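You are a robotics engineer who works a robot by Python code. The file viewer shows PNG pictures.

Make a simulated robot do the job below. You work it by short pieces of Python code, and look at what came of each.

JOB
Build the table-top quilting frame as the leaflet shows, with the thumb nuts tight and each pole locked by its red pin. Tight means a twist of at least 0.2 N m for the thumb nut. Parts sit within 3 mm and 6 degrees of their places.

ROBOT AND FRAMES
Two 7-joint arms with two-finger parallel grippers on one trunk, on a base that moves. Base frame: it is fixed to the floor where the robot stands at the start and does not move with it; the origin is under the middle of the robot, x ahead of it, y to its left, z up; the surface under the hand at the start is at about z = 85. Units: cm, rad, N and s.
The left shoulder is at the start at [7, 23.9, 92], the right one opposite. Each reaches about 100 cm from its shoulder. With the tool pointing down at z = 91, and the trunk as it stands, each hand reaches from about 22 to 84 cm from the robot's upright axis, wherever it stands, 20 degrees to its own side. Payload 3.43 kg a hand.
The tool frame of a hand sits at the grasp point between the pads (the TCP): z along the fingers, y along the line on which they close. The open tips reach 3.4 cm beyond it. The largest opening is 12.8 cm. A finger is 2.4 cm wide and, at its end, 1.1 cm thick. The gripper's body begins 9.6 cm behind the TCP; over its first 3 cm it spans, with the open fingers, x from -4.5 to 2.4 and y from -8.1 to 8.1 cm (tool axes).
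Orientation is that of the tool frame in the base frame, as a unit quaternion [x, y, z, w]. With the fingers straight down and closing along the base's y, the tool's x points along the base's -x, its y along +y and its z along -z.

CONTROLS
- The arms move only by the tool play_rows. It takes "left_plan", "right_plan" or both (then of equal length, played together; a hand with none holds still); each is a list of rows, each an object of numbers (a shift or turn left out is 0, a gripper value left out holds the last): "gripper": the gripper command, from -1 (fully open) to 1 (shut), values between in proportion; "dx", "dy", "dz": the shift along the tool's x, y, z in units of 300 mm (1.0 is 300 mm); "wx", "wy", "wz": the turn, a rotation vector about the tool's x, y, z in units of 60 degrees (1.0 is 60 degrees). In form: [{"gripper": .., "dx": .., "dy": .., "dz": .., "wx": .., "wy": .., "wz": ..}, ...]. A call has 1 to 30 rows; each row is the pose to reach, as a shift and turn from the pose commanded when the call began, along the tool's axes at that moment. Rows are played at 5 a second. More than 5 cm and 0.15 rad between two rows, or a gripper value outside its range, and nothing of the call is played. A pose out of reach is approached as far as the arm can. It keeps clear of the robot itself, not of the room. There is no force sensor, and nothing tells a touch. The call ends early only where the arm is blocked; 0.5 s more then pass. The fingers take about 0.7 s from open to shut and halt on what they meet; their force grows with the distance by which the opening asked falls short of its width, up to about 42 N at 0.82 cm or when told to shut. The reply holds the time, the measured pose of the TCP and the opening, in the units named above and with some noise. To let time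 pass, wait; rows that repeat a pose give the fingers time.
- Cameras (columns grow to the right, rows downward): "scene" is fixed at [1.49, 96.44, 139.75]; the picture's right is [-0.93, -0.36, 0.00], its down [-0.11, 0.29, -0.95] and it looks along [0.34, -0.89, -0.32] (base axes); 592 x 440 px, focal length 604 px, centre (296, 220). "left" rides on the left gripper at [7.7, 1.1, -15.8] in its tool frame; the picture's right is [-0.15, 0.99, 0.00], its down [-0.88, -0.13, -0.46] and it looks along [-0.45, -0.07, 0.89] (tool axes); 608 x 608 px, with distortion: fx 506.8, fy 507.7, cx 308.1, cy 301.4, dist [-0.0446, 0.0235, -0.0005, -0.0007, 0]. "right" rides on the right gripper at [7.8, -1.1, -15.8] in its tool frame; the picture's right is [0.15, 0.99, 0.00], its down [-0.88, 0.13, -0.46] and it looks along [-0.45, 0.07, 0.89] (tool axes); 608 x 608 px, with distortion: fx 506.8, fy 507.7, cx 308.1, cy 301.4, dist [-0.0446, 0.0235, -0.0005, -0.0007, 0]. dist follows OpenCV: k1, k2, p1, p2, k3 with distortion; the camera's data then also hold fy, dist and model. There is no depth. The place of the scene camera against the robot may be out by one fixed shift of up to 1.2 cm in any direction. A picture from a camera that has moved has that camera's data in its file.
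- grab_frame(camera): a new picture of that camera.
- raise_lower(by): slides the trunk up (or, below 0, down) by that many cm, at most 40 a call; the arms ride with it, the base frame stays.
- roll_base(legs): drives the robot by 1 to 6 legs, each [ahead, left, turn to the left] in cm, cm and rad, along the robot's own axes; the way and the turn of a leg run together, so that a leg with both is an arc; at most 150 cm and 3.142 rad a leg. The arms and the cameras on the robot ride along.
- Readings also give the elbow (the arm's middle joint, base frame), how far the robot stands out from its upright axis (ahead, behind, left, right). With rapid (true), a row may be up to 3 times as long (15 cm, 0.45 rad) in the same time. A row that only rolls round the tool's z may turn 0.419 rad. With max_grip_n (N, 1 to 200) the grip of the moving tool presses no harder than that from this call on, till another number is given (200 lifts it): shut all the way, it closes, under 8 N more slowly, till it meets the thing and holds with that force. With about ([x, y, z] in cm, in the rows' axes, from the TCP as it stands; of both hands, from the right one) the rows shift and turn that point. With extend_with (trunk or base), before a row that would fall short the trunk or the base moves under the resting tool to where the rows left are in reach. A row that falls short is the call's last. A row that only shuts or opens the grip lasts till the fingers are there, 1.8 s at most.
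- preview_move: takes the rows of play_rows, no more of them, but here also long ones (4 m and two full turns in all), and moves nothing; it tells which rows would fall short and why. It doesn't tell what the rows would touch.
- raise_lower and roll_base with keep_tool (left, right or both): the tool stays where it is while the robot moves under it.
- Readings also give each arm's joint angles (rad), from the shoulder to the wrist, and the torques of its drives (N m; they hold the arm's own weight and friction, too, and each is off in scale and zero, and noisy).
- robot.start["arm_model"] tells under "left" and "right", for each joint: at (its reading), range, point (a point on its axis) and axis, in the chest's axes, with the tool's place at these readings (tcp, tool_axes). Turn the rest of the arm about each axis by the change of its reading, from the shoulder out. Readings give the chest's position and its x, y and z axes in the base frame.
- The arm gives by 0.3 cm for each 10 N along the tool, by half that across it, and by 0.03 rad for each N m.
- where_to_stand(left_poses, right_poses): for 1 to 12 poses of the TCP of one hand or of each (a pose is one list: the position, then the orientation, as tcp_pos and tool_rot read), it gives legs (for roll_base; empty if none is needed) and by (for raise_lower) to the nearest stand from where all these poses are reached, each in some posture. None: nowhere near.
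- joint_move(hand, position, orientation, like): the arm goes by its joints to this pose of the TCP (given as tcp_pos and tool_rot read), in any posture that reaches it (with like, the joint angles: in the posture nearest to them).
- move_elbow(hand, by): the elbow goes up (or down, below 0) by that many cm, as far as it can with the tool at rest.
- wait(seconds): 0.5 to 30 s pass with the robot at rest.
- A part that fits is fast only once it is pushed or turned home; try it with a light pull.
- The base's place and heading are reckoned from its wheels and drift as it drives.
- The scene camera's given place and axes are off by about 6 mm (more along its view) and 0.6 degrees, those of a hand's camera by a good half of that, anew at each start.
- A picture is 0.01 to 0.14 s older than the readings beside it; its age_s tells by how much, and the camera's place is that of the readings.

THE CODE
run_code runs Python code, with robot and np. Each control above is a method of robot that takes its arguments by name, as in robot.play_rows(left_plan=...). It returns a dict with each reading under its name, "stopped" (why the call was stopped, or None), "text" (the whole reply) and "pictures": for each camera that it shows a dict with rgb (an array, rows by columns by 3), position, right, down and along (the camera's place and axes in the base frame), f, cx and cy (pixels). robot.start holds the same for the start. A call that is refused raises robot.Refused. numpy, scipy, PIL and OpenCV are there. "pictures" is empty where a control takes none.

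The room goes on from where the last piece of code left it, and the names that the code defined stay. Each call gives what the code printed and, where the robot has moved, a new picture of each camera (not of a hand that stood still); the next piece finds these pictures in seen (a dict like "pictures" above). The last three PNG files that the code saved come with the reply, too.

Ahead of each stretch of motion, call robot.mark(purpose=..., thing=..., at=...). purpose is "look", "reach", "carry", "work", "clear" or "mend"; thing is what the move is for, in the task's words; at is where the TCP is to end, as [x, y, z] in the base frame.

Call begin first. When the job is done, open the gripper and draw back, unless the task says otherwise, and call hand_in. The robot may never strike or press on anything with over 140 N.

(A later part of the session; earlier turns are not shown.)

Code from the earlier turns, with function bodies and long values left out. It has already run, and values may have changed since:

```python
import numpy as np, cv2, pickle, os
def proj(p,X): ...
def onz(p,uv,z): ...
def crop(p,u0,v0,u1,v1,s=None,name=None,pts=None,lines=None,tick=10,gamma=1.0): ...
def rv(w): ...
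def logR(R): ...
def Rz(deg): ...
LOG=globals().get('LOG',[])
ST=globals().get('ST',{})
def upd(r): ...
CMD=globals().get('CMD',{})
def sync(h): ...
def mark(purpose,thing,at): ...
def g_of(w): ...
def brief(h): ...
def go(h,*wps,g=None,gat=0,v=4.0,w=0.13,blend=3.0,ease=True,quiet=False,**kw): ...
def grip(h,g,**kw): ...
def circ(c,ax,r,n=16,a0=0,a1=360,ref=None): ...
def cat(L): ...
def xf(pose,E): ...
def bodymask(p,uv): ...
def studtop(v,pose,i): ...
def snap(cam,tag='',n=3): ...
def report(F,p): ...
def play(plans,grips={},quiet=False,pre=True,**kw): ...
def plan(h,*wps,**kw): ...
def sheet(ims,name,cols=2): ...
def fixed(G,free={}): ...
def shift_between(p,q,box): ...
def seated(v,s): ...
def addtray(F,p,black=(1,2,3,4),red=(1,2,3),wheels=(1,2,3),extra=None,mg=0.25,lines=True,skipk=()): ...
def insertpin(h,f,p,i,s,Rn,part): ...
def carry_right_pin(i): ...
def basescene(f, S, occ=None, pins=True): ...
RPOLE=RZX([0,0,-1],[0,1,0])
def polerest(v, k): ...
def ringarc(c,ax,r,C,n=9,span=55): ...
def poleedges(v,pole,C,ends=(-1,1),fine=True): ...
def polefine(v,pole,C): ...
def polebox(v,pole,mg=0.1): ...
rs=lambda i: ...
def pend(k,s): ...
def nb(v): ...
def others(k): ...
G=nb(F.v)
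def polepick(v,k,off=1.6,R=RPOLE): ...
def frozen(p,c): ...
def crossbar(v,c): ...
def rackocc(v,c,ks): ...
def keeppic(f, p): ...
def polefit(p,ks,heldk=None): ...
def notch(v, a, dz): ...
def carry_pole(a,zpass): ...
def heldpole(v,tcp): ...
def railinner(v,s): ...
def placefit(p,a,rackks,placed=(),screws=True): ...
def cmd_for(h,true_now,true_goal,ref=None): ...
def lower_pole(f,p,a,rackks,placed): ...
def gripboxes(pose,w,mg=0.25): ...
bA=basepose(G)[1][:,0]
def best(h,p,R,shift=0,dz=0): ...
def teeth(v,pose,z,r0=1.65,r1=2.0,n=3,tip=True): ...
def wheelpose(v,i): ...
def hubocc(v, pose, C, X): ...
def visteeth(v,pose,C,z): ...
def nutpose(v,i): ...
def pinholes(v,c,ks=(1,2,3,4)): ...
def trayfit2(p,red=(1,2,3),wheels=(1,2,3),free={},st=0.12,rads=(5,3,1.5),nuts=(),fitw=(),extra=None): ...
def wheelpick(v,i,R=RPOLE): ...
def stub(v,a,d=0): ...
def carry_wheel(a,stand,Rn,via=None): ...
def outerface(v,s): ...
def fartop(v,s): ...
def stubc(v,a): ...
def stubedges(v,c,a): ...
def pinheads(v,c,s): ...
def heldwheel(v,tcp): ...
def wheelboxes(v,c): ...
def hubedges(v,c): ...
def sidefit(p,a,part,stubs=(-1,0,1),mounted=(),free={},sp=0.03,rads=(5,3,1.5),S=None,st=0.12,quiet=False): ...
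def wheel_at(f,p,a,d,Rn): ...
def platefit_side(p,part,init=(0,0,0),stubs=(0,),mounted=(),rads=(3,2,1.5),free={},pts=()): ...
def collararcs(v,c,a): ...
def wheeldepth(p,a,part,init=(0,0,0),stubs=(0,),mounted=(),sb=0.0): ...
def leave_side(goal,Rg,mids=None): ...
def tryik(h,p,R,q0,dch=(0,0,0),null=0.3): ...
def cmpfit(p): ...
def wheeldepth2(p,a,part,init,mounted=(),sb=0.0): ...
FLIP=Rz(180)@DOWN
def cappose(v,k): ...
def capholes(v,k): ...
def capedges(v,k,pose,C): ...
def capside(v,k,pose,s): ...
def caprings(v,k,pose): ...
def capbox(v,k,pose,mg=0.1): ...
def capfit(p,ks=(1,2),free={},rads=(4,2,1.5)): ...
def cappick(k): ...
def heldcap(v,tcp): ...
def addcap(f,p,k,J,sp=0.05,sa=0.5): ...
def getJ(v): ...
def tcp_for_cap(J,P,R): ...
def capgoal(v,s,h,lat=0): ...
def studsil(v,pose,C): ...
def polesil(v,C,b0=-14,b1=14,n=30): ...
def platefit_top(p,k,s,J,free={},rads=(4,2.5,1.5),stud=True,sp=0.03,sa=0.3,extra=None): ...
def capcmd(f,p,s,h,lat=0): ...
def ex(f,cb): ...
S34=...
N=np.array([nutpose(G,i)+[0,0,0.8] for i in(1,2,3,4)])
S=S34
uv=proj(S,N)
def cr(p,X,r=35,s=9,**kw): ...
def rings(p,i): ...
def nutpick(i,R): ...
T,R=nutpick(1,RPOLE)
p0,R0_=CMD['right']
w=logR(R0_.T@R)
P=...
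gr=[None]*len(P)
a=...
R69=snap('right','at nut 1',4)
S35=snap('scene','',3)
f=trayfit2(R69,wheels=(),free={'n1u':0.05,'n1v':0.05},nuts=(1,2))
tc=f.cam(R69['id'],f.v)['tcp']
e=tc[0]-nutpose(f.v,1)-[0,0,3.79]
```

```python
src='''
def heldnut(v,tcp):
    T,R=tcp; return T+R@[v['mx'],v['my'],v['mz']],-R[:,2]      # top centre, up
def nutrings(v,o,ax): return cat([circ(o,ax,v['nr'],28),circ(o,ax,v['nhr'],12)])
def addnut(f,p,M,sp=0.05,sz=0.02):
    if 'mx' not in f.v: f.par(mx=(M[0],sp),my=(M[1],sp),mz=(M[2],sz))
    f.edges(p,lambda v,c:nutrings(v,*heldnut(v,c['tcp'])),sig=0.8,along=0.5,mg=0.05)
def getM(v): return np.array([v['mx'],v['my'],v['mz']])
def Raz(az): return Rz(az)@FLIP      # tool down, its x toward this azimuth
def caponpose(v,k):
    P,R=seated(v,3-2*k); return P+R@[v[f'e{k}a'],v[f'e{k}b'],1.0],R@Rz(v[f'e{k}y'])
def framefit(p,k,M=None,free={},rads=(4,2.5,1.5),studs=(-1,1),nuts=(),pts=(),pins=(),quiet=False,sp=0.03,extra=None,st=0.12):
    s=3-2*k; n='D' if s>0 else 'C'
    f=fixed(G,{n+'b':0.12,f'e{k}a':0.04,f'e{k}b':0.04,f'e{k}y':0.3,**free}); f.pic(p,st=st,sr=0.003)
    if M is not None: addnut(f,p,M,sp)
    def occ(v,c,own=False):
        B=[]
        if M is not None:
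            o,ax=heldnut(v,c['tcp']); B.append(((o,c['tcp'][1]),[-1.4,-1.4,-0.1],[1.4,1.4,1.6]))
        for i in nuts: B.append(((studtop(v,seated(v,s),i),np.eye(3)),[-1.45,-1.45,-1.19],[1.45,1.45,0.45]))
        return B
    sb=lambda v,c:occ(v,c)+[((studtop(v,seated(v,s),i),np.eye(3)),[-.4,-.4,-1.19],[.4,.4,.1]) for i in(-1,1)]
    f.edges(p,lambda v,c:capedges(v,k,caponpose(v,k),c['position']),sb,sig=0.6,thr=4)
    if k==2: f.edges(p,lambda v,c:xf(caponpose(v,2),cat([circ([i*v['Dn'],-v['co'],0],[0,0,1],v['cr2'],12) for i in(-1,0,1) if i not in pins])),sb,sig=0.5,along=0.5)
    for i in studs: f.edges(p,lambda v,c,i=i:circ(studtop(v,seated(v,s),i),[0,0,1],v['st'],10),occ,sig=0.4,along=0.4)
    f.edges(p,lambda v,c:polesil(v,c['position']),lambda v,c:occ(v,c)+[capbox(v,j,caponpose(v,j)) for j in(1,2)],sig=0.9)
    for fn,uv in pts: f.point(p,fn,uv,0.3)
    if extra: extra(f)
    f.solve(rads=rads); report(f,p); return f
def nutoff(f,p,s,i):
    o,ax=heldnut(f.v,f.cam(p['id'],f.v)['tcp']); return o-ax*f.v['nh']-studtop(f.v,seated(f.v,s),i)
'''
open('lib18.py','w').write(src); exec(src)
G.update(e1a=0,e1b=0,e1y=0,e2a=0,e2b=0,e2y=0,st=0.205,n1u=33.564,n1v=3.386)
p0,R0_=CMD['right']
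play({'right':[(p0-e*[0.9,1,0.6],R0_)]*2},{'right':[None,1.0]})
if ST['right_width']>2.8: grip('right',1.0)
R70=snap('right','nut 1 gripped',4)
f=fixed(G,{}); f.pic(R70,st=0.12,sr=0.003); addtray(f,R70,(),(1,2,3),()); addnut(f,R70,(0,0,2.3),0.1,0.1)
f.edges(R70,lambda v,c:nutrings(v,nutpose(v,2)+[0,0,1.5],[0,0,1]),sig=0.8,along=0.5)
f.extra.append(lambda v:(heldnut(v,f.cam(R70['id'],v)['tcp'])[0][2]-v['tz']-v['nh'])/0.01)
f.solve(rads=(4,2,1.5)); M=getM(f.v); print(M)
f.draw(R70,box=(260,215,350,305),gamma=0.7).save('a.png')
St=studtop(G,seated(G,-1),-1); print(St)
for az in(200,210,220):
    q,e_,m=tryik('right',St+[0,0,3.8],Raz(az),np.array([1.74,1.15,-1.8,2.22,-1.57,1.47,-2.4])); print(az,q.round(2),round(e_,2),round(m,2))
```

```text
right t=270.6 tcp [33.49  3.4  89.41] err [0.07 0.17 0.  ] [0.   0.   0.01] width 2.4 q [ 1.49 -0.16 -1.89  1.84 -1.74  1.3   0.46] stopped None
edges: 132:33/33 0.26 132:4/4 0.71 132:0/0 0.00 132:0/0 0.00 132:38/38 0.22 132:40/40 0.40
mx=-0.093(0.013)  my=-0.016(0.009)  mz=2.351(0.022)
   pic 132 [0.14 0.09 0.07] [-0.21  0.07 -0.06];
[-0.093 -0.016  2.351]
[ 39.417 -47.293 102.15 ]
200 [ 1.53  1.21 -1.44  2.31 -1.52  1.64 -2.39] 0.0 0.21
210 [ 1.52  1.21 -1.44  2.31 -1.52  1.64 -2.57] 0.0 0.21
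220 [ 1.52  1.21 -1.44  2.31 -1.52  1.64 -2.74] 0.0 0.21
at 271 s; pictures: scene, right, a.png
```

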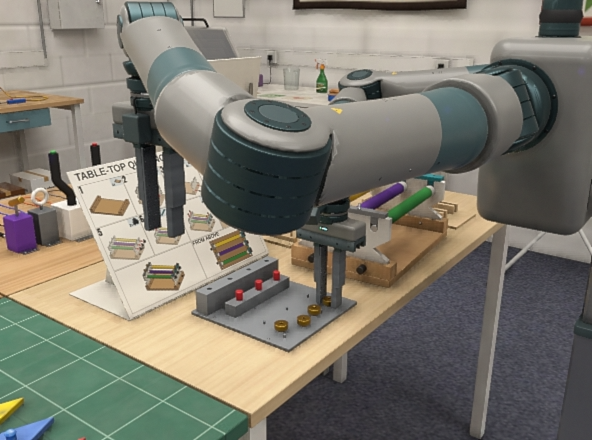

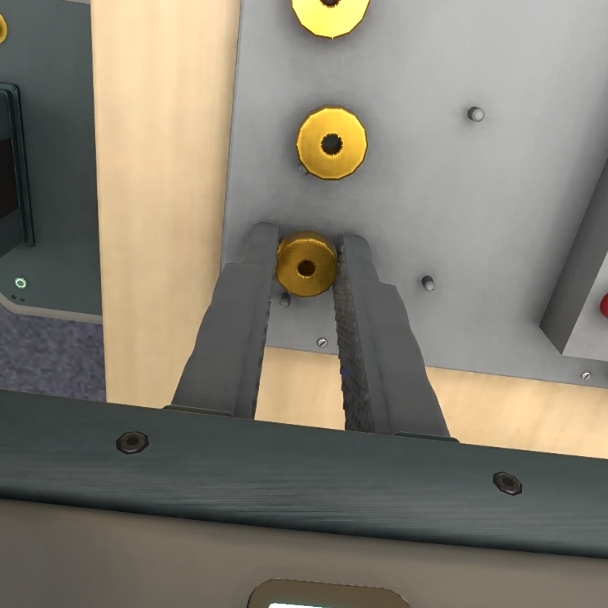

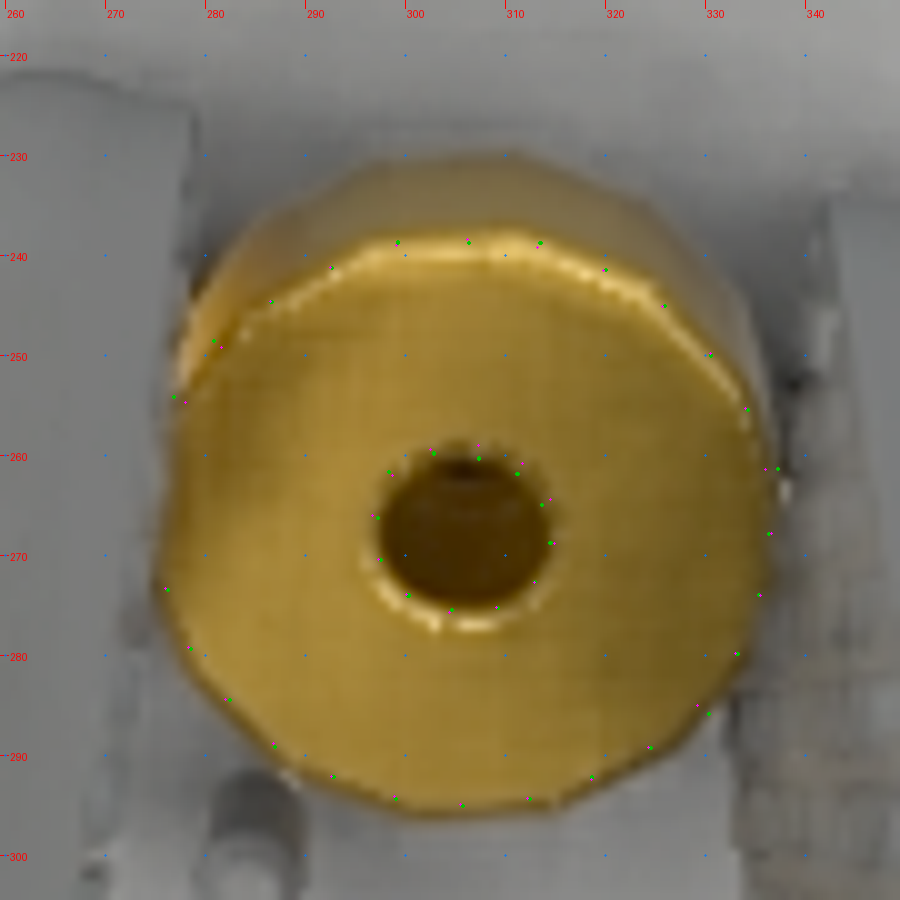

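```python
def nut_tcp(M,P,R): return np.asarray(P)+[0,0,G['nh']]-R@M,R     # P: middle of the nut's underside
AZ=220; Rn=Raz(AZ)
T,R=nut_tcp(M,St+[0,0,0.55]-Rn[:,0]*2.3,Rn); mark('carry','thumb nut',nut_tcp(M,St,Rn)[0])
p0,R0_=CMD['right']
P=plan('right',(p0+[0,0,4],R0_),([34.3,-2,105.5],Raz(115)),([36,-12,108.8],Raz(140)),([T[0],T[1]+7,108.3],Raz(205)),(T,R),v=4.2,w=0.135,blend=2.5)
for a in P: print(a[0].round(1),end='')
play({'right':P})
R71=snap('right','nut beside stud',4)
fn_=framefit(R71,2,M); print('nut underside against stud top',nutoff(fn_,R71,-1,-1))
uv=proj(fn_.cam(R71['id'],fn_.v),studtop(fn_.v,seated(fn_.v,-1),-1)); u,v=uv.astype(int)
sheet([fn_.draw(R71,box=(100,0,608,420),sc=2),crop(R71,u-25,v-30,u+25,v+30,s=14,tick=5,pts=uv)],'a.png',2)
```

```text
[33.4  3.2 91.5][33.6  2.3 95.5][33.8  0.7 99.3][ 34.1  -0.9 103. ][ 34.5  -3.1 105.8][ 35.   -6.1 106.9][ 35.5  -9.2 107.9][ 36.1 -12.3 108.7][ 36.7 -15.5 108.7][ 37.3 -18.6 108.7][ 37.9 -21.8 108.6][ 38.5 -25.  108.6][ 39.1 -28.2 108.5][ 39.7 -31.4 108.4][ 40.3 -34.6 108.4][ 40.9 -37.7 108.3][ 41.1 -41.2 107.7][ 41.1 -44.4 106.9][ 41.1 -45.9 106.6]right t=274.8 tcp [ 40.72 -45.94 106.51] err [-0.38 -0.08 -0.04] [ 0.15 -0.05 -0.13] width 2.4 q [ 1.64  1.16 -1.55  2.29 -1.5   1.61 -2.7 ] stopped None
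edges: 133:36/36 0.16 133:59/59 0.11 133:34/34 0.10 133:10/10 0.09 133:7/7 0.12 133:64/64 0.29
Cb=0.010(0.085)  e2a=-0.115(0.008)  e2b=-0.035(0.008)  e2y=0.253(0.060)  mx=-0.125(0.011)  my=-0.002(0.008)  mz=2.346(0.019)
   pic 133 [-0.07  0.01  0.01] [-0.03  0.04  0.12];
  pic 133 read - fit: [-0.09  0.03 -0.03] [ 0.12 -0.05 -0.07]
  pic 133 cam - fit: [ 0.04 -0.24 -0.02] [-0.06 -0.03 -0.28]
  pic 133 cmd - fit: [0.29 0.11 0.01] [-0.04 -0.    0.06]
nut underside against stud top [1.49  1.417 0.543]
at 275 s; pictures: scene, right, a.png
```

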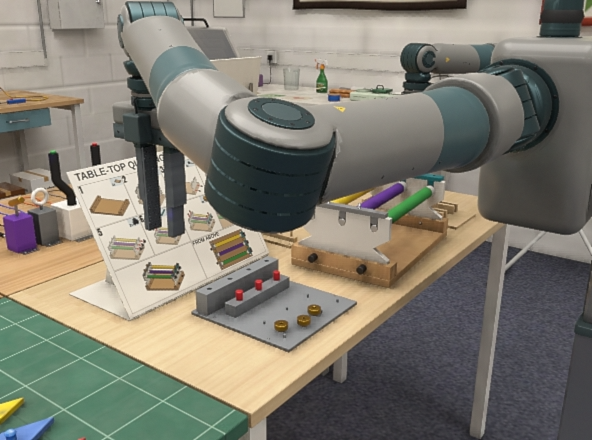

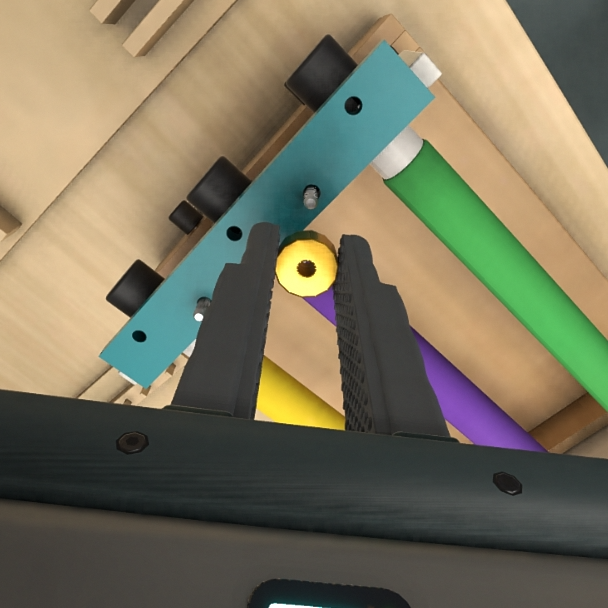

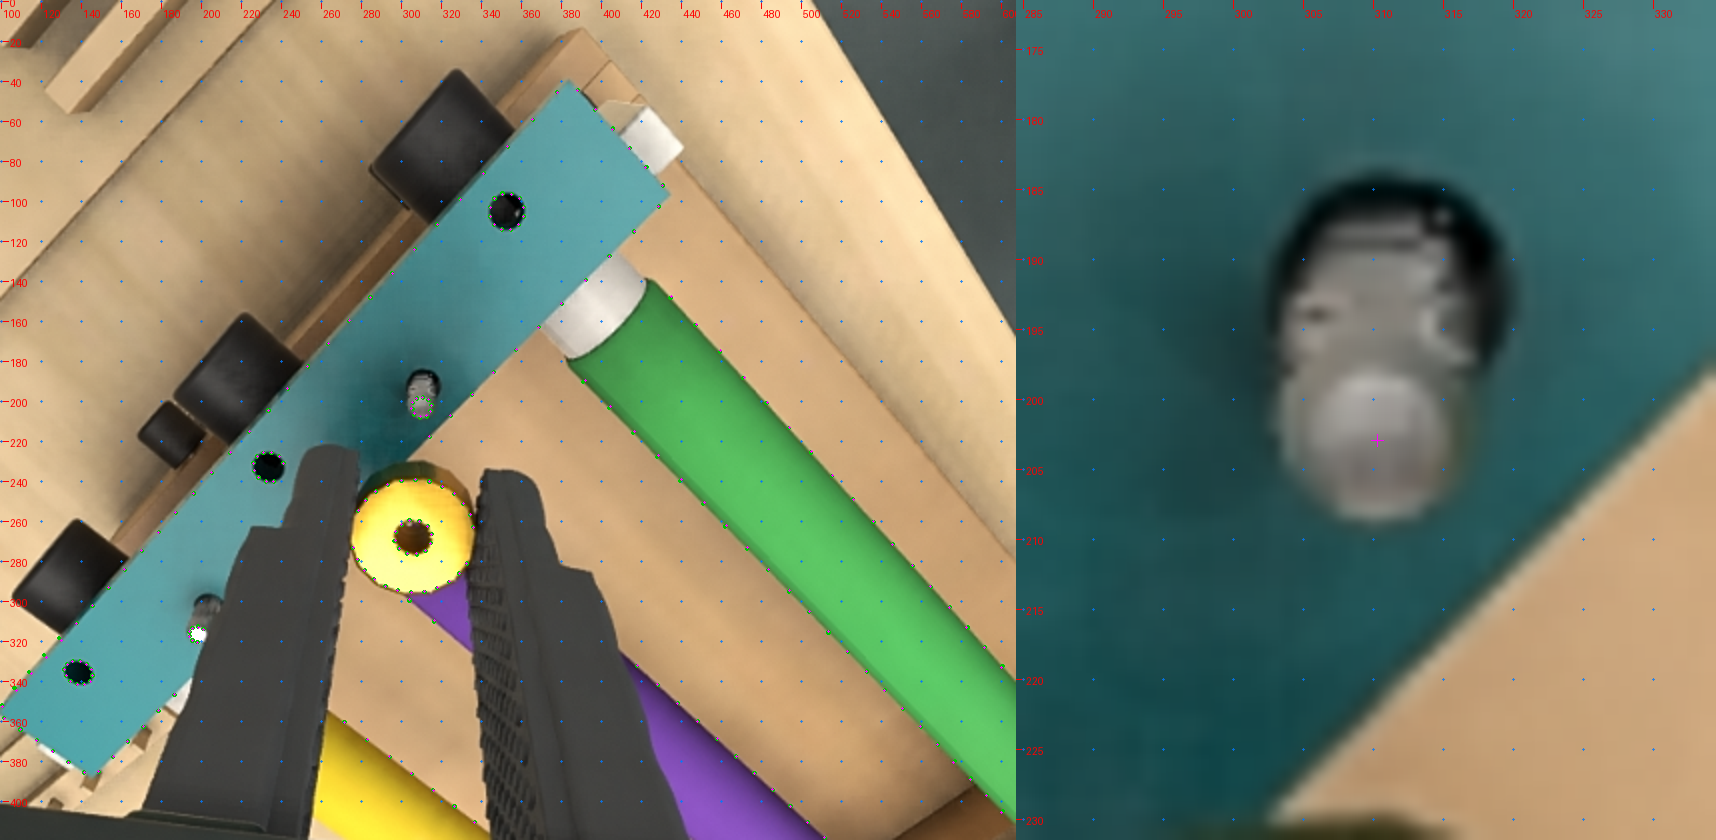

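```python
for k in('Cb','e2a','e2b','e2y'): G[k]=fn_.v[k]
M=getM(fn_.v); St=studtop(G,seated(G,-1),-1)
def nutcmd(f,p,s,i,h,R): return cmd_for(p['cam'],f.cam(p['id'],f.v)['tcp'],nut_tcp(getM(f.v),studtop(f.v,seated(f.v,s),i)+[0,0,h],R),p)
go('right',nutcmd(fn_,R71,-1,-1,0.3,Rn),v=1.0)
R72=snap('right','nut over stud',4)
tight={'e2a':0.003,'e2b':0.003,'e2y':0.03}
fn_=framefit(R72,2,M,studs=(1,),free=tight,sp=0.01); o=nutoff(fn_,R72,-1,-1); print('nut underside against stud top',o)
crop(R72,270,225,345,305,s=12,gamma=0.6).save('a.png')
```

```text
right t=276.0 tcp [ 39.4  -47.33 106.16] err [-0.21 -0.05 -0.15] [ 0.19 -0.05 -0.19] width 2.4 q [ 1.63  1.21 -1.55  2.32 -1.5   1.61 -2.72] stopped None
edges: 134:36/36 0.19 134:42/42 0.07 134:24/24 0.09 134:0/0 0.00 134:56/56 0.34
Cb=-0.018(0.085)  e2a=-0.117(0.003)  e2b=-0.035(0.003)  e2y=0.252(0.028)  mx=-0.126(0.008)  my=-0.001(0.006)  mz=2.346(0.016)
   pic 134 [-0.07  0.02  0.06] [-0.05  0.09  0.07];
  pic 134 read - fit: [-0.03  0.01 -0.16] [ 0.14 -0.05 -0.03]
  pic 134 cam - fit: [ 0.07 -0.19  0.03] [-0.03 -0.19 -0.25]
  pic 134 cmd - fit: [ 0.18  0.06 -0.01] [-0.05 -0.    0.17]
nut underside against stud top [0.107 0.081 0.327]
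at 276 s; pictures: scene, right, a.png
```

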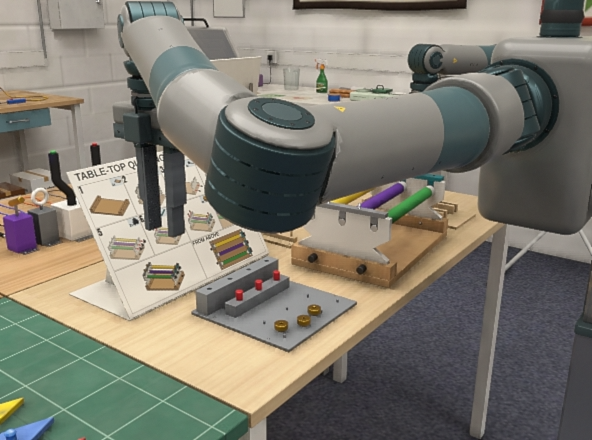

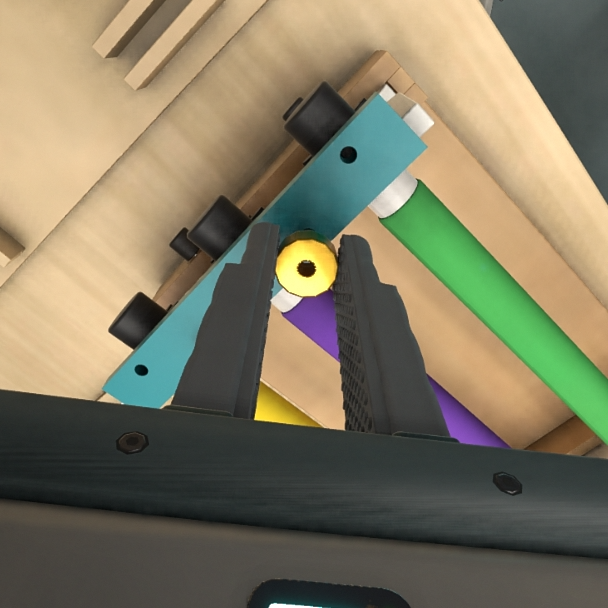

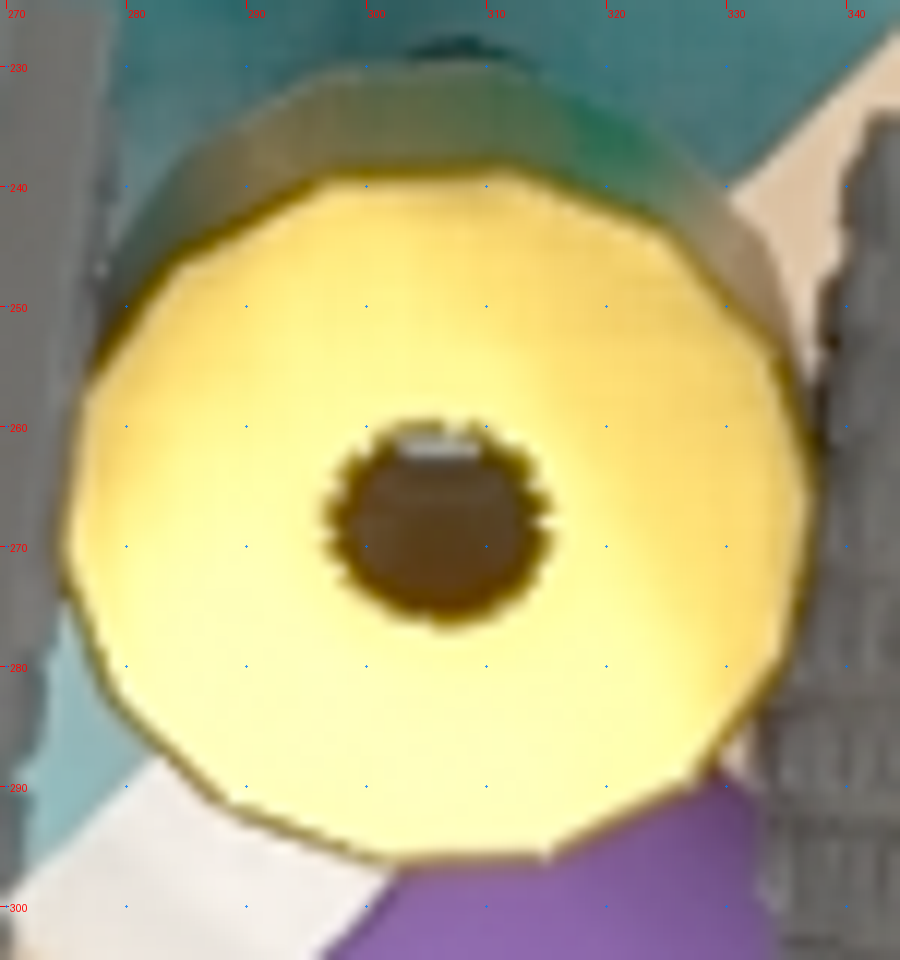

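```python
p0,R0_=CMD['right']; a=p0-[o[0],o[1],0]
play({'right':[(a+[0,0,-0.1],R0_),(a+[0,0,-0.35],R0_),(a+[0,0,-0.6],R0_)]})
R73=snap('right','nut on stud',4)
fn_=framefit(R73,2,M,studs=(),free=tight,sp=0.01); o=nutoff(fn_,R73,-1,-1); print('nut underside against stud top',o, ST['right_joint torques'])
crop(R73,270,225,345,305,s=12,gamma=0.6).save('a.png')
```

```text
right t=276.9 tcp [ 39.29 -47.24 105.64] err [-0.21  0.12 -0.07] [ 0.09 -0.1  -0.19] width 2.4 q [ 1.62  1.21 -1.55  2.33 -1.52  1.6  -2.72] stopped None
edges: 135:36/36 0.18 135:38/38 0.06 135:24/24 0.08 135:53/53 0.36
Cb=0.035(0.085)  e2a=-0.117(0.003)  e2b=-0.035(0.003)  e2y=0.252(0.028)  mx=-0.126(0.008)  my=-0.000(0.006)  mz=2.346(0.016)
   pic 135 [-0.09 -0.03 -0.01] [-0.05  0.17  0.06];
  pic 135 read - fit: [-0.    0.12 -0.02] [ 0.1  -0.19 -0.02]
  pic 135 cam - fit: [ 0.07 -0.08  0.02] [ 0.   -0.16 -0.22]
  pic 135 cmd - fit: [0.2  0.01 0.05] [ 0.01 -0.09  0.17]
nut underside against stud top [-0.031 -0.004 -0.335] [14.23, -1.27, 9.03, -0.85, 0.06, -0.16, 0.07]
at 277 s; pictures: scene, right, a.png
```

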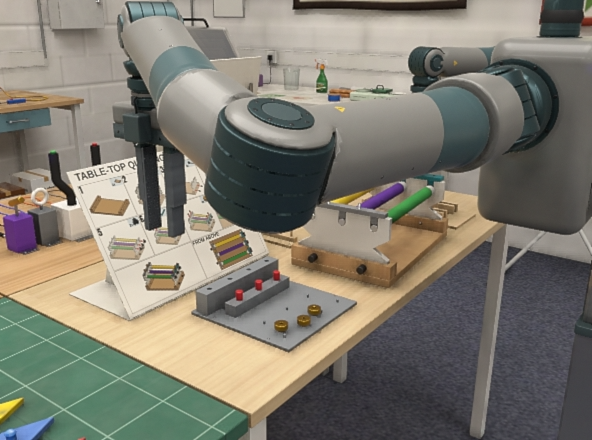

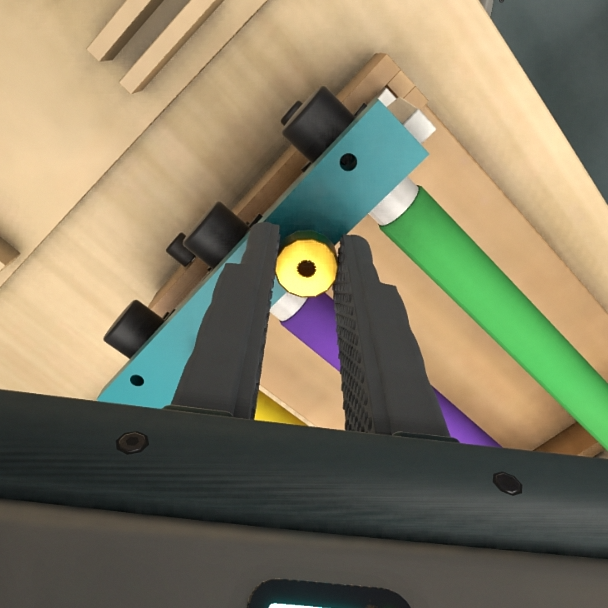

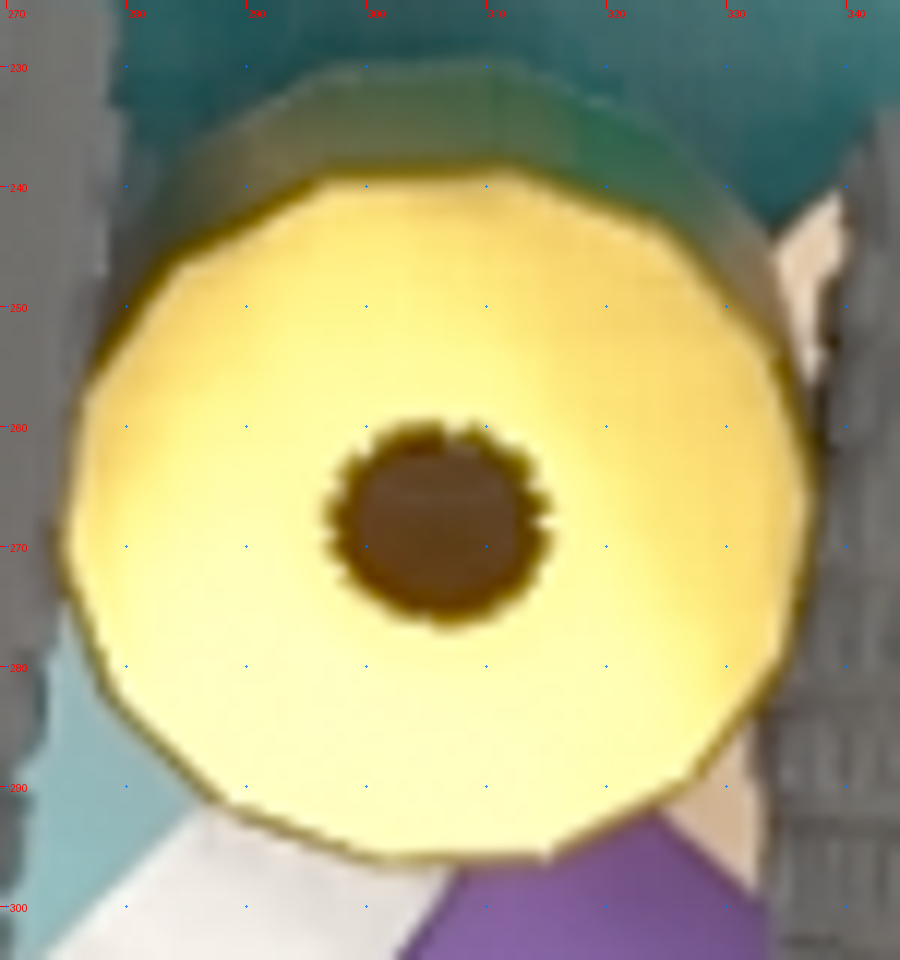

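```python
p0,R0_=CMD['right']
play({'right':[(p0+[0.01,0,-0.25],R0_),(p0+[0.02,0,-0.5],R0_)]})
R74=snap('right','nut on stud',4)
fn_=framefit(R74,2,M,studs=(),free=tight,sp=0.01); o=nutoff(fn_,R74,-1,-1); print('nut underside against stud top',o, ST['right_joint torques'])
crop(R74,270,225,345,305,s=12,gamma=0.6).save('a.png')
```

```text
right t=277.5 tcp [ 39.06 -47.28 105.18] err [-0.46  0.08 -0.03] [ 0.09 -0.1  -0.19] width 2.31 q [ 1.61  1.21 -1.56  2.33 -1.53  1.59 -2.72] stopped None
edges: 136:36/36 1.06 136:38/38 0.07 136:24/24 0.07 136:51/51 0.30
Cb=0.036(0.085)  e2a=-0.116(0.003)  e2b=-0.035(0.003)  e2y=0.244(0.028)  mx=-0.096(0.008)  my=-0.001(0.007)  mz=2.397(0.017)
   pic 136 [ 0.06 -0.02  0.03] [-0.    0.05  0.15];
  pic 136 read - fit: [-0.26  0.06 -0.03] [ 0.05 -0.07 -0.11]
  pic 136 cam - fit: [-0.11  0.02 -0.05] [-0.04 -0.06 -0.31]
  pic 136 cmd - fit: [ 0.19 -0.02 -0.01] [-0.05  0.03  0.08]
nut underside against stud top [-0.016  0.007 -0.833] [13.52, -1.38, 8.98, -0.73, -0.06, -0.29, 0.06]
at 278 s; pictures: scene, right, a.png
```

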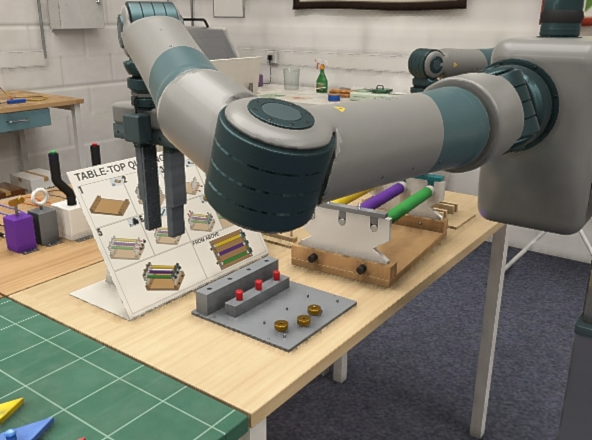

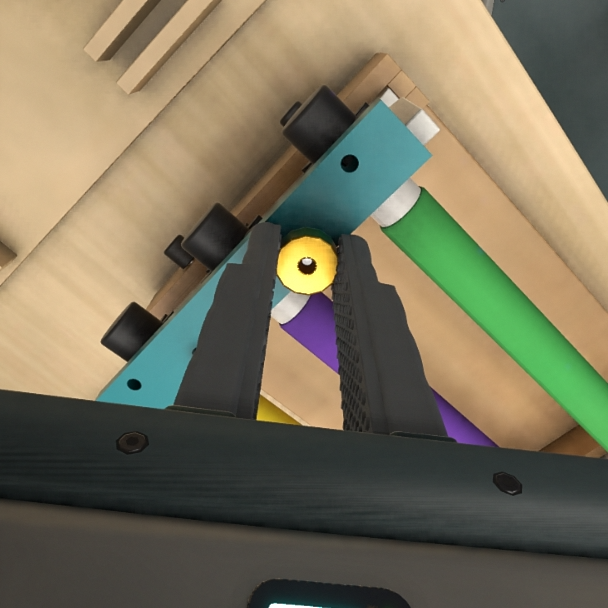

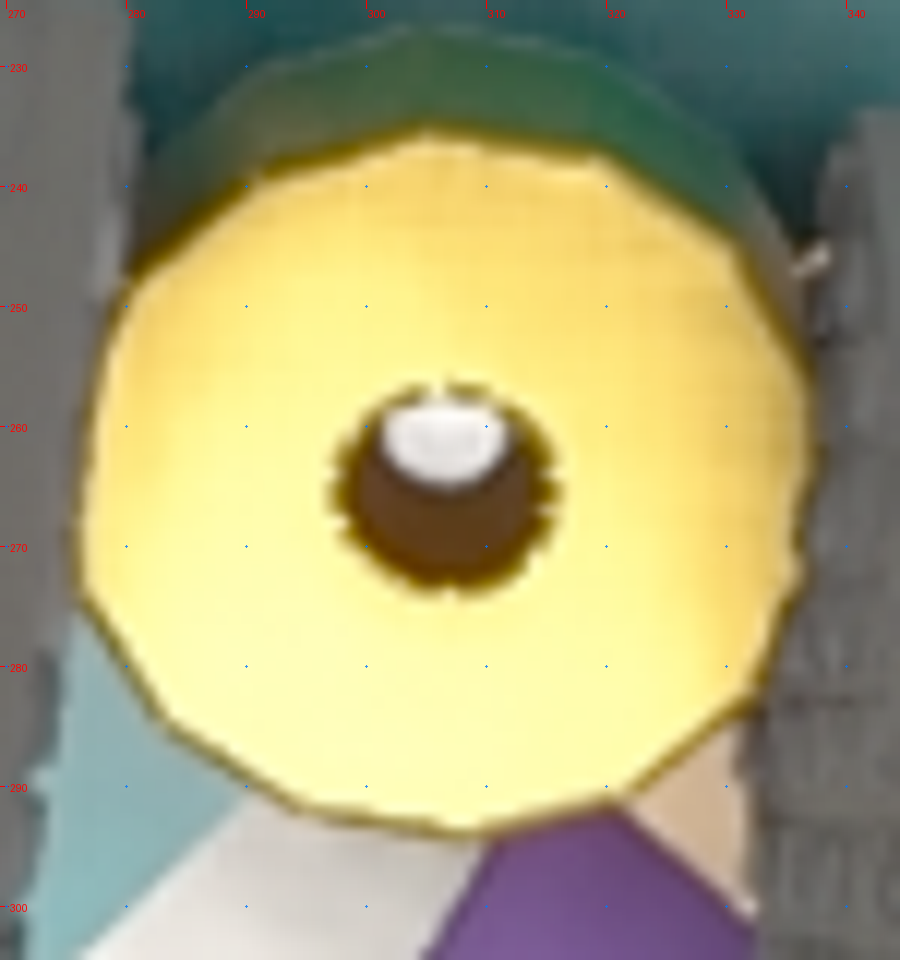

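```python
src='''
def nutstudfit(p,k,i,d0,nuts=(),studs=(),free={},rads=(4,2.5,1.5),stud=True,st=0.12):
    # the nut on the stud's axis, its underside d below the stud's top
    s=3-2*k
    def ex(f):
        f.par(nd=(d0,0.3)); top=lambda v:studtop(v,seated(v,s),i)+[0,0,v['nh']-v['nd']]
        f.edges(p,lambda v,c:nutrings(v,top(v),[0,0,1]),sig=0.8,along=0.5,mg=0.05)
        if stud:
            def sv(v,c):
                X,T=circ(studtop(v,seated(v,s),i),[0,0,1],v['st'],16); C=c['position']; o=top(v); t=(o[2]-C[2])/(X[:,2]-C[2]); Q=C+(X-C)*t[:,None]
                h=np.linalg.norm(Q-o,axis=1)>v['nhr']-0.1; X=X.copy()
                if not hasattr(sv,'h') or f.items[-1].get('idx') is None: sv.h=h
                X[sv.h]=C-(X[sv.h]-C); return X,T
            f.edges(p,sv,sig=0.4,along=0.4,mg=None)
    f=framefit(p,k,None,free={f'e{k}a':0.003,f'e{k}b':0.003,f'e{k}y':0.03,**free},rads=rads,studs=studs,nuts=tuple(nuts)+(i,),extra=ex,st=st)
    T,R=f.cam(p['id'],f.v)['tcp']; f.M=R.T@(studtop(f.v,seated(f.v,s),i)+[0,0,f.v['nh']-f.v['nd']]-T); print('nut depth %.2f'%f.v['nd'],'in the tool',f.M); return f
'''
open('lib19.py','w').write(src); exec(src)
f=nutstudfit(R74,2,-1,0.9); f.draw(R74,box=(270,220,345,305),sc=11).save('a.png')
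```

```text
edges: 136:38/38 0.05 136:24/24 0.11 136:52/52 0.38 136:36/36 0.27 136:6/6 0.26
Cb=0.043(0.085)  e2a=-0.114(0.003)  e2b=-0.036(0.003)  e2y=0.243(0.027)  nd=0.953(0.026)
   pic 136 [ 0.09 -0.03  0.06] [0.05 0.24 0.18];
  pic 136 read - fit: [-0.28  0.06 -0.07] [-0.   -0.25 -0.14]
  pic 136 cam - fit: [-0.13  0.02 -0.08] [-0.09 -0.25 -0.34]
  pic 136 cmd - fit: [ 0.17 -0.02 -0.04] [-0.09 -0.15  0.05]
nut depth 0.95 in the tool [-0.099 -0.     2.552]
at 278 s; pictures: a.png
```

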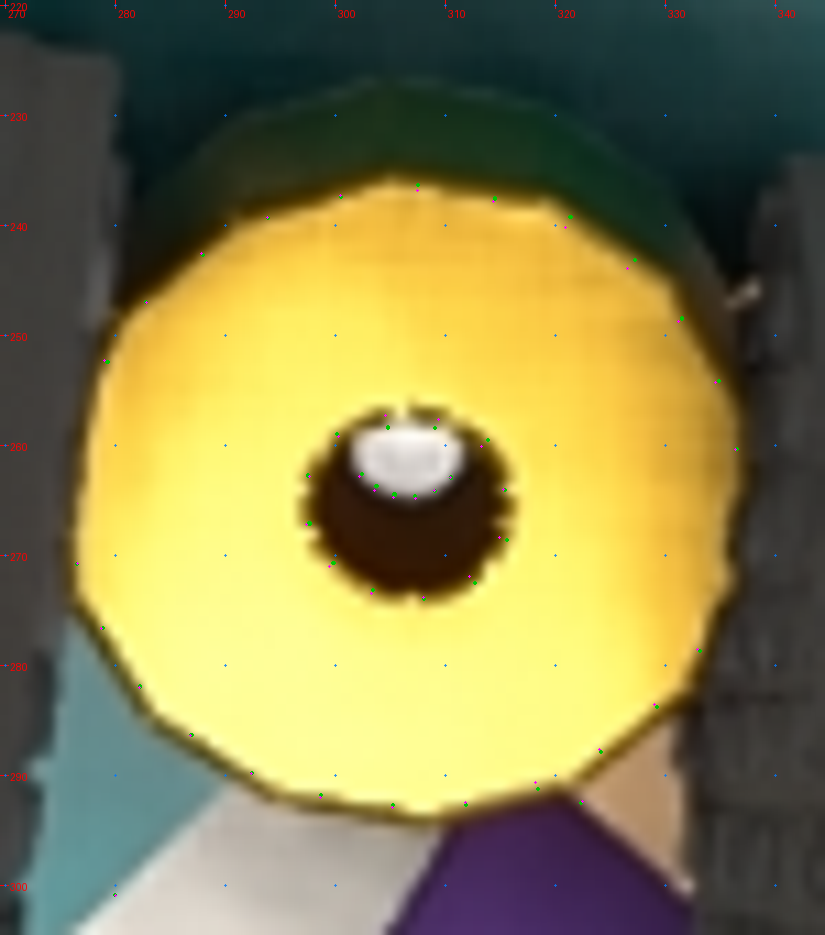

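```python
src='''
def turn(h,deg,about=(0,0,0),step=0.33,g=None,lead=0,dz=0.0,ease=True,**kw):
    a=np.radians(deg); n=max(1,int(np.ceil(abs(a)/step+(1.0 if ease else 0)))); sp=np.ones(n)
    if ease and n>2: sp[0]=0.5; sp[-1]=0.5
    t=np.r_[np.zeros(lead),np.cumsum(sp)/sp.sum()]
    rows=[dict(wz=float(a*x/np.radians(60)),**({'dz':float(dz*x/30)} if dz else {})) for x in t]
    if g is not None: rows[0]['gripper']=float(g)
    ab=np.array([about[0],about[1],0.0]); p0,R0_=CMD[h]
    r=upd(robot.play_rows(**{h+'_plan':rows},about=[float(x) for x in ab],**kw)); ST['last']=r['text']
    Rn=R0_@rv(np.array([0,0,a])); CMD[h]=(p0+R0_@(ab+[0,0,dz])-Rn@ab,Rn)
    if r['stopped'] or 'out of reach' in r['text'] or 'short' in r['text']:
        print('STOPPED',r['text']); sync(h); raise RuntimeError('stopped')
    brief(h); print('   torques',ST[h+'_joint torques']); return r
'''
open('lib20.py','w').write(src); exec(src)
M=f.M; mark('work','thumb nut',CMD['right'][0])
print(robot.preview_move(right_plan=[{'wz':0.3*k,'dz':0.0003*k} for k in range(1,9)])['text'])
turn('right',154.3,M,max_grip_n=20)
R75=snap('right','nut half turn',4); S36=snap('scene','',3)
f=nutstudfit(R75,2,-1,1.0,studs=(1,)); print(shift_between(S35,S36,(290,240,420,290)))
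sheet([crop(p,270,220,345,305,s=11) for p in(R74,R75)],'a.png',2)
```

```text
every row is in reach
right t=280.0 tcp [ 39.19 -47.14 105.14] err [-0.44  0.06 -0.07] [-0.05 -0.07 -0.4 ] width 2.35 q [ 1.53  1.2  -1.46  2.33 -1.54  1.63 -0.02] stopped None
   torques [14.38, 0.26, 9.68, -1.43, -0.37, -0.68, 0.03]
edges: 137:43/43 0.10 137:24/24 0.14 137:10/10 0.60 137:35/35 0.42 137:36/36 0.39 137:7/7 0.50
Cb=0.043(0.085)  e2a=-0.115(0.003)  e2b=-0.035(0.003)  e2y=0.274(0.028)  nd=0.811(0.024)
   pic 137 [ 0.06 -0.03  0.01] [0.04 0.33 0.18];
  pic 137 read - fit: [-0.24  0.08 -0.04] [-0.07 -0.36 -0.25]
  pic 137 cam - fit: [-0.15 -0.03 -0.  ] [-0.01 -0.3  -0.23]
  pic 137 cmd - fit: [0.2  0.01 0.03] [-0.01 -0.29  0.15]
nut depth 0.81 in the tool [-0.054  0.019  2.339]
(array([-0.671,  0.256], dtype=float32), 0.5013117554553054)
at 280 s; pictures: scene, right, a.png
```

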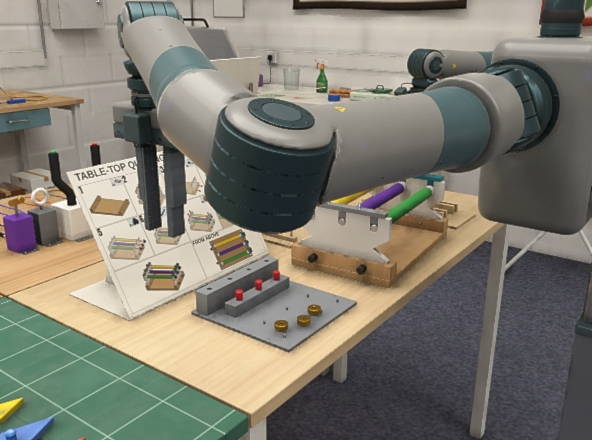

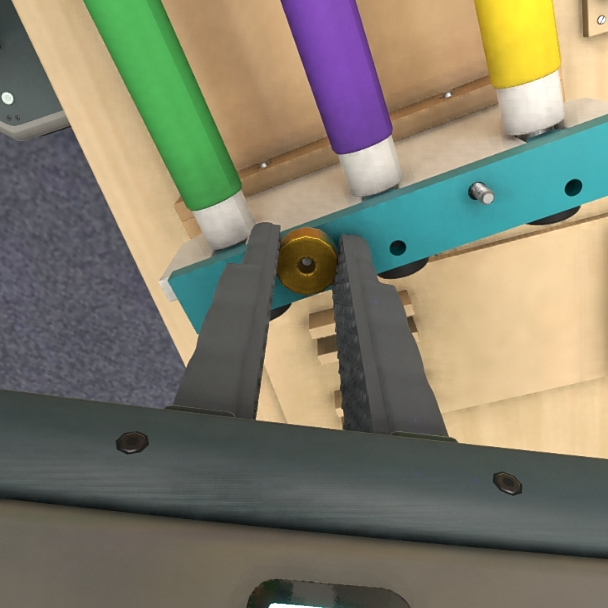

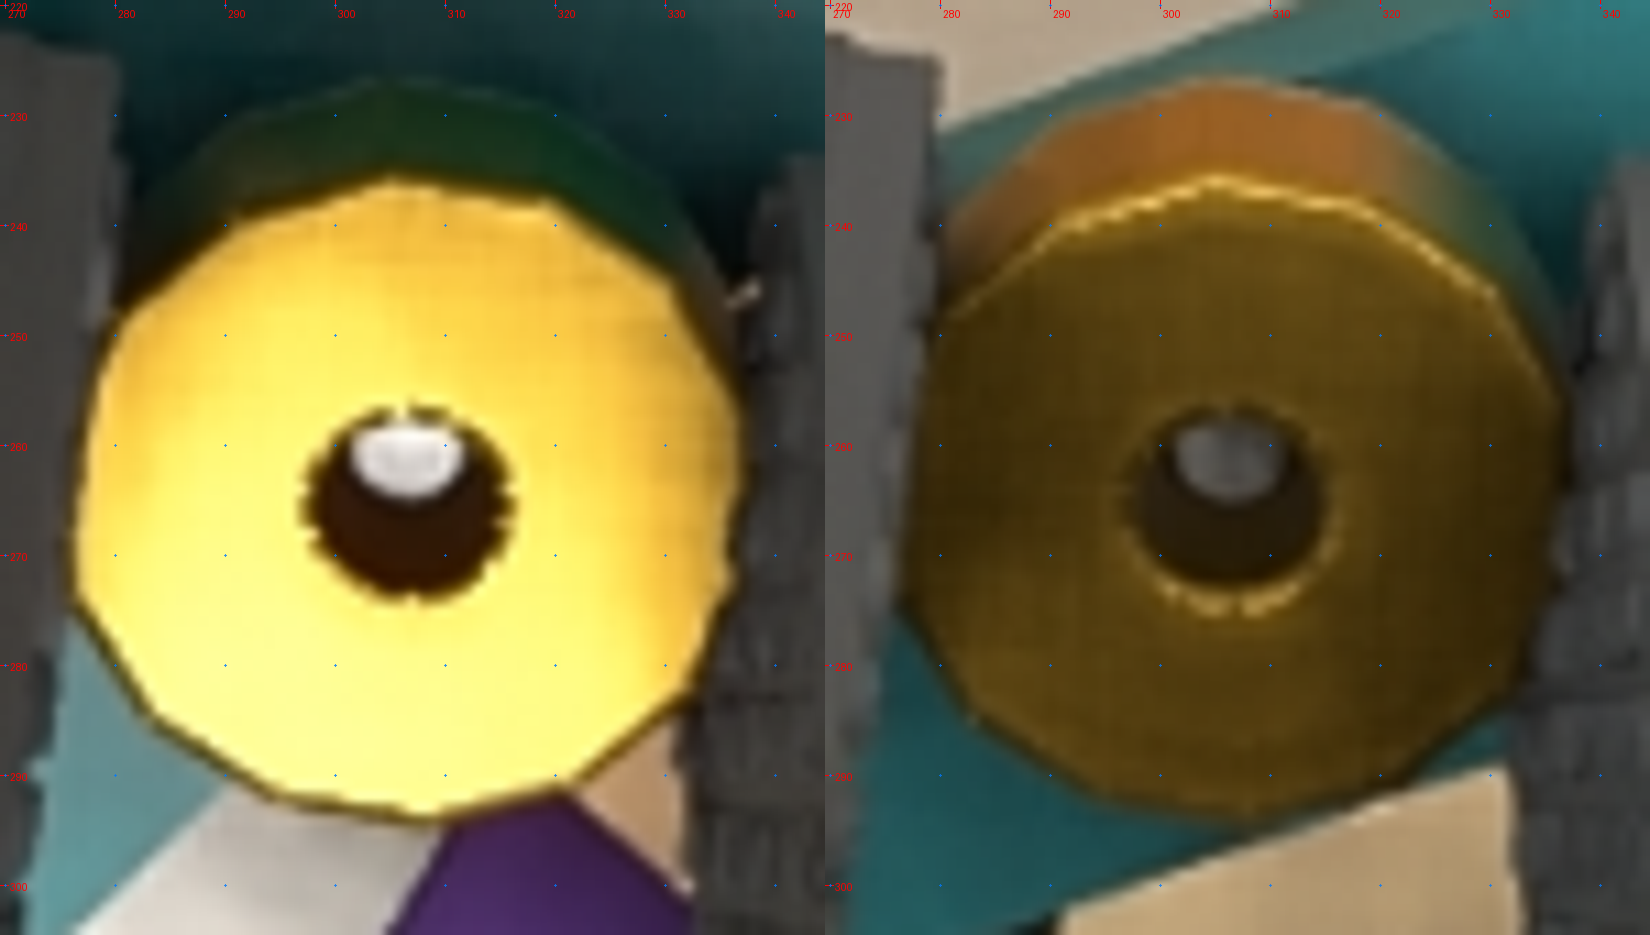

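```python
M=np.array([-0.08,0.0,2.45])
turn('right',162,M,max_grip_n=20)
R76=snap('right','nut full stroke',4); S37=snap('scene','',3)
f=nutstudfit(R76,2,-1,1.0,studs=(1,)); print(shift_between(S34,S37,(290,240,420,290)))
sheet([crop(p,290,250,325,285,s=17,tick=5) for p in(R74,R75,R76)],'a.png',3)
```

```text
right t=282.5 tcp [ 39.25 -47.33 105.18] err [-0.34  0.02 -0.03] [ 0.2   0.01 -0.41] width 2.35 q [ 1.45  1.2  -1.36  2.32 -1.54  1.66  2.8 ] stopped None
   torques [15.35, 0.99, 10.03, -1.45, -0.27, -0.04, 0.09]
edges: 139:52/52 0.13 139:36/36 0.24 139:10/10 0.29 139:25/25 0.19 139:35/35 0.30 139:7/7 0.22
Cb=0.019(0.085)  e2a=-0.112(0.003)  e2b=-0.035(0.003)  e2y=0.246(0.028)  nd=1.008(0.022)
   pic 139 [-0.02 -0.01 -0.04] [0.12 0.15 0.29];
  pic 139 read - fit: [-0.15  0.06  0.03] [-0.08 -0.09 -0.35]
  pic 139 cam - fit: [ 0.06 -0.11  0.02] [-0.11 -0.25 -0.35]
  pic 139 cmd - fit: [0.19 0.04 0.06] [-0.28 -0.11  0.05]
nut depth 1.01 in the tool [-0.087 -0.01   2.51 ]
(array([-0.003, -0.06 ], dtype=float32), 0.9957237853720461)
at 283 s; pictures: scene, right, a.png
```

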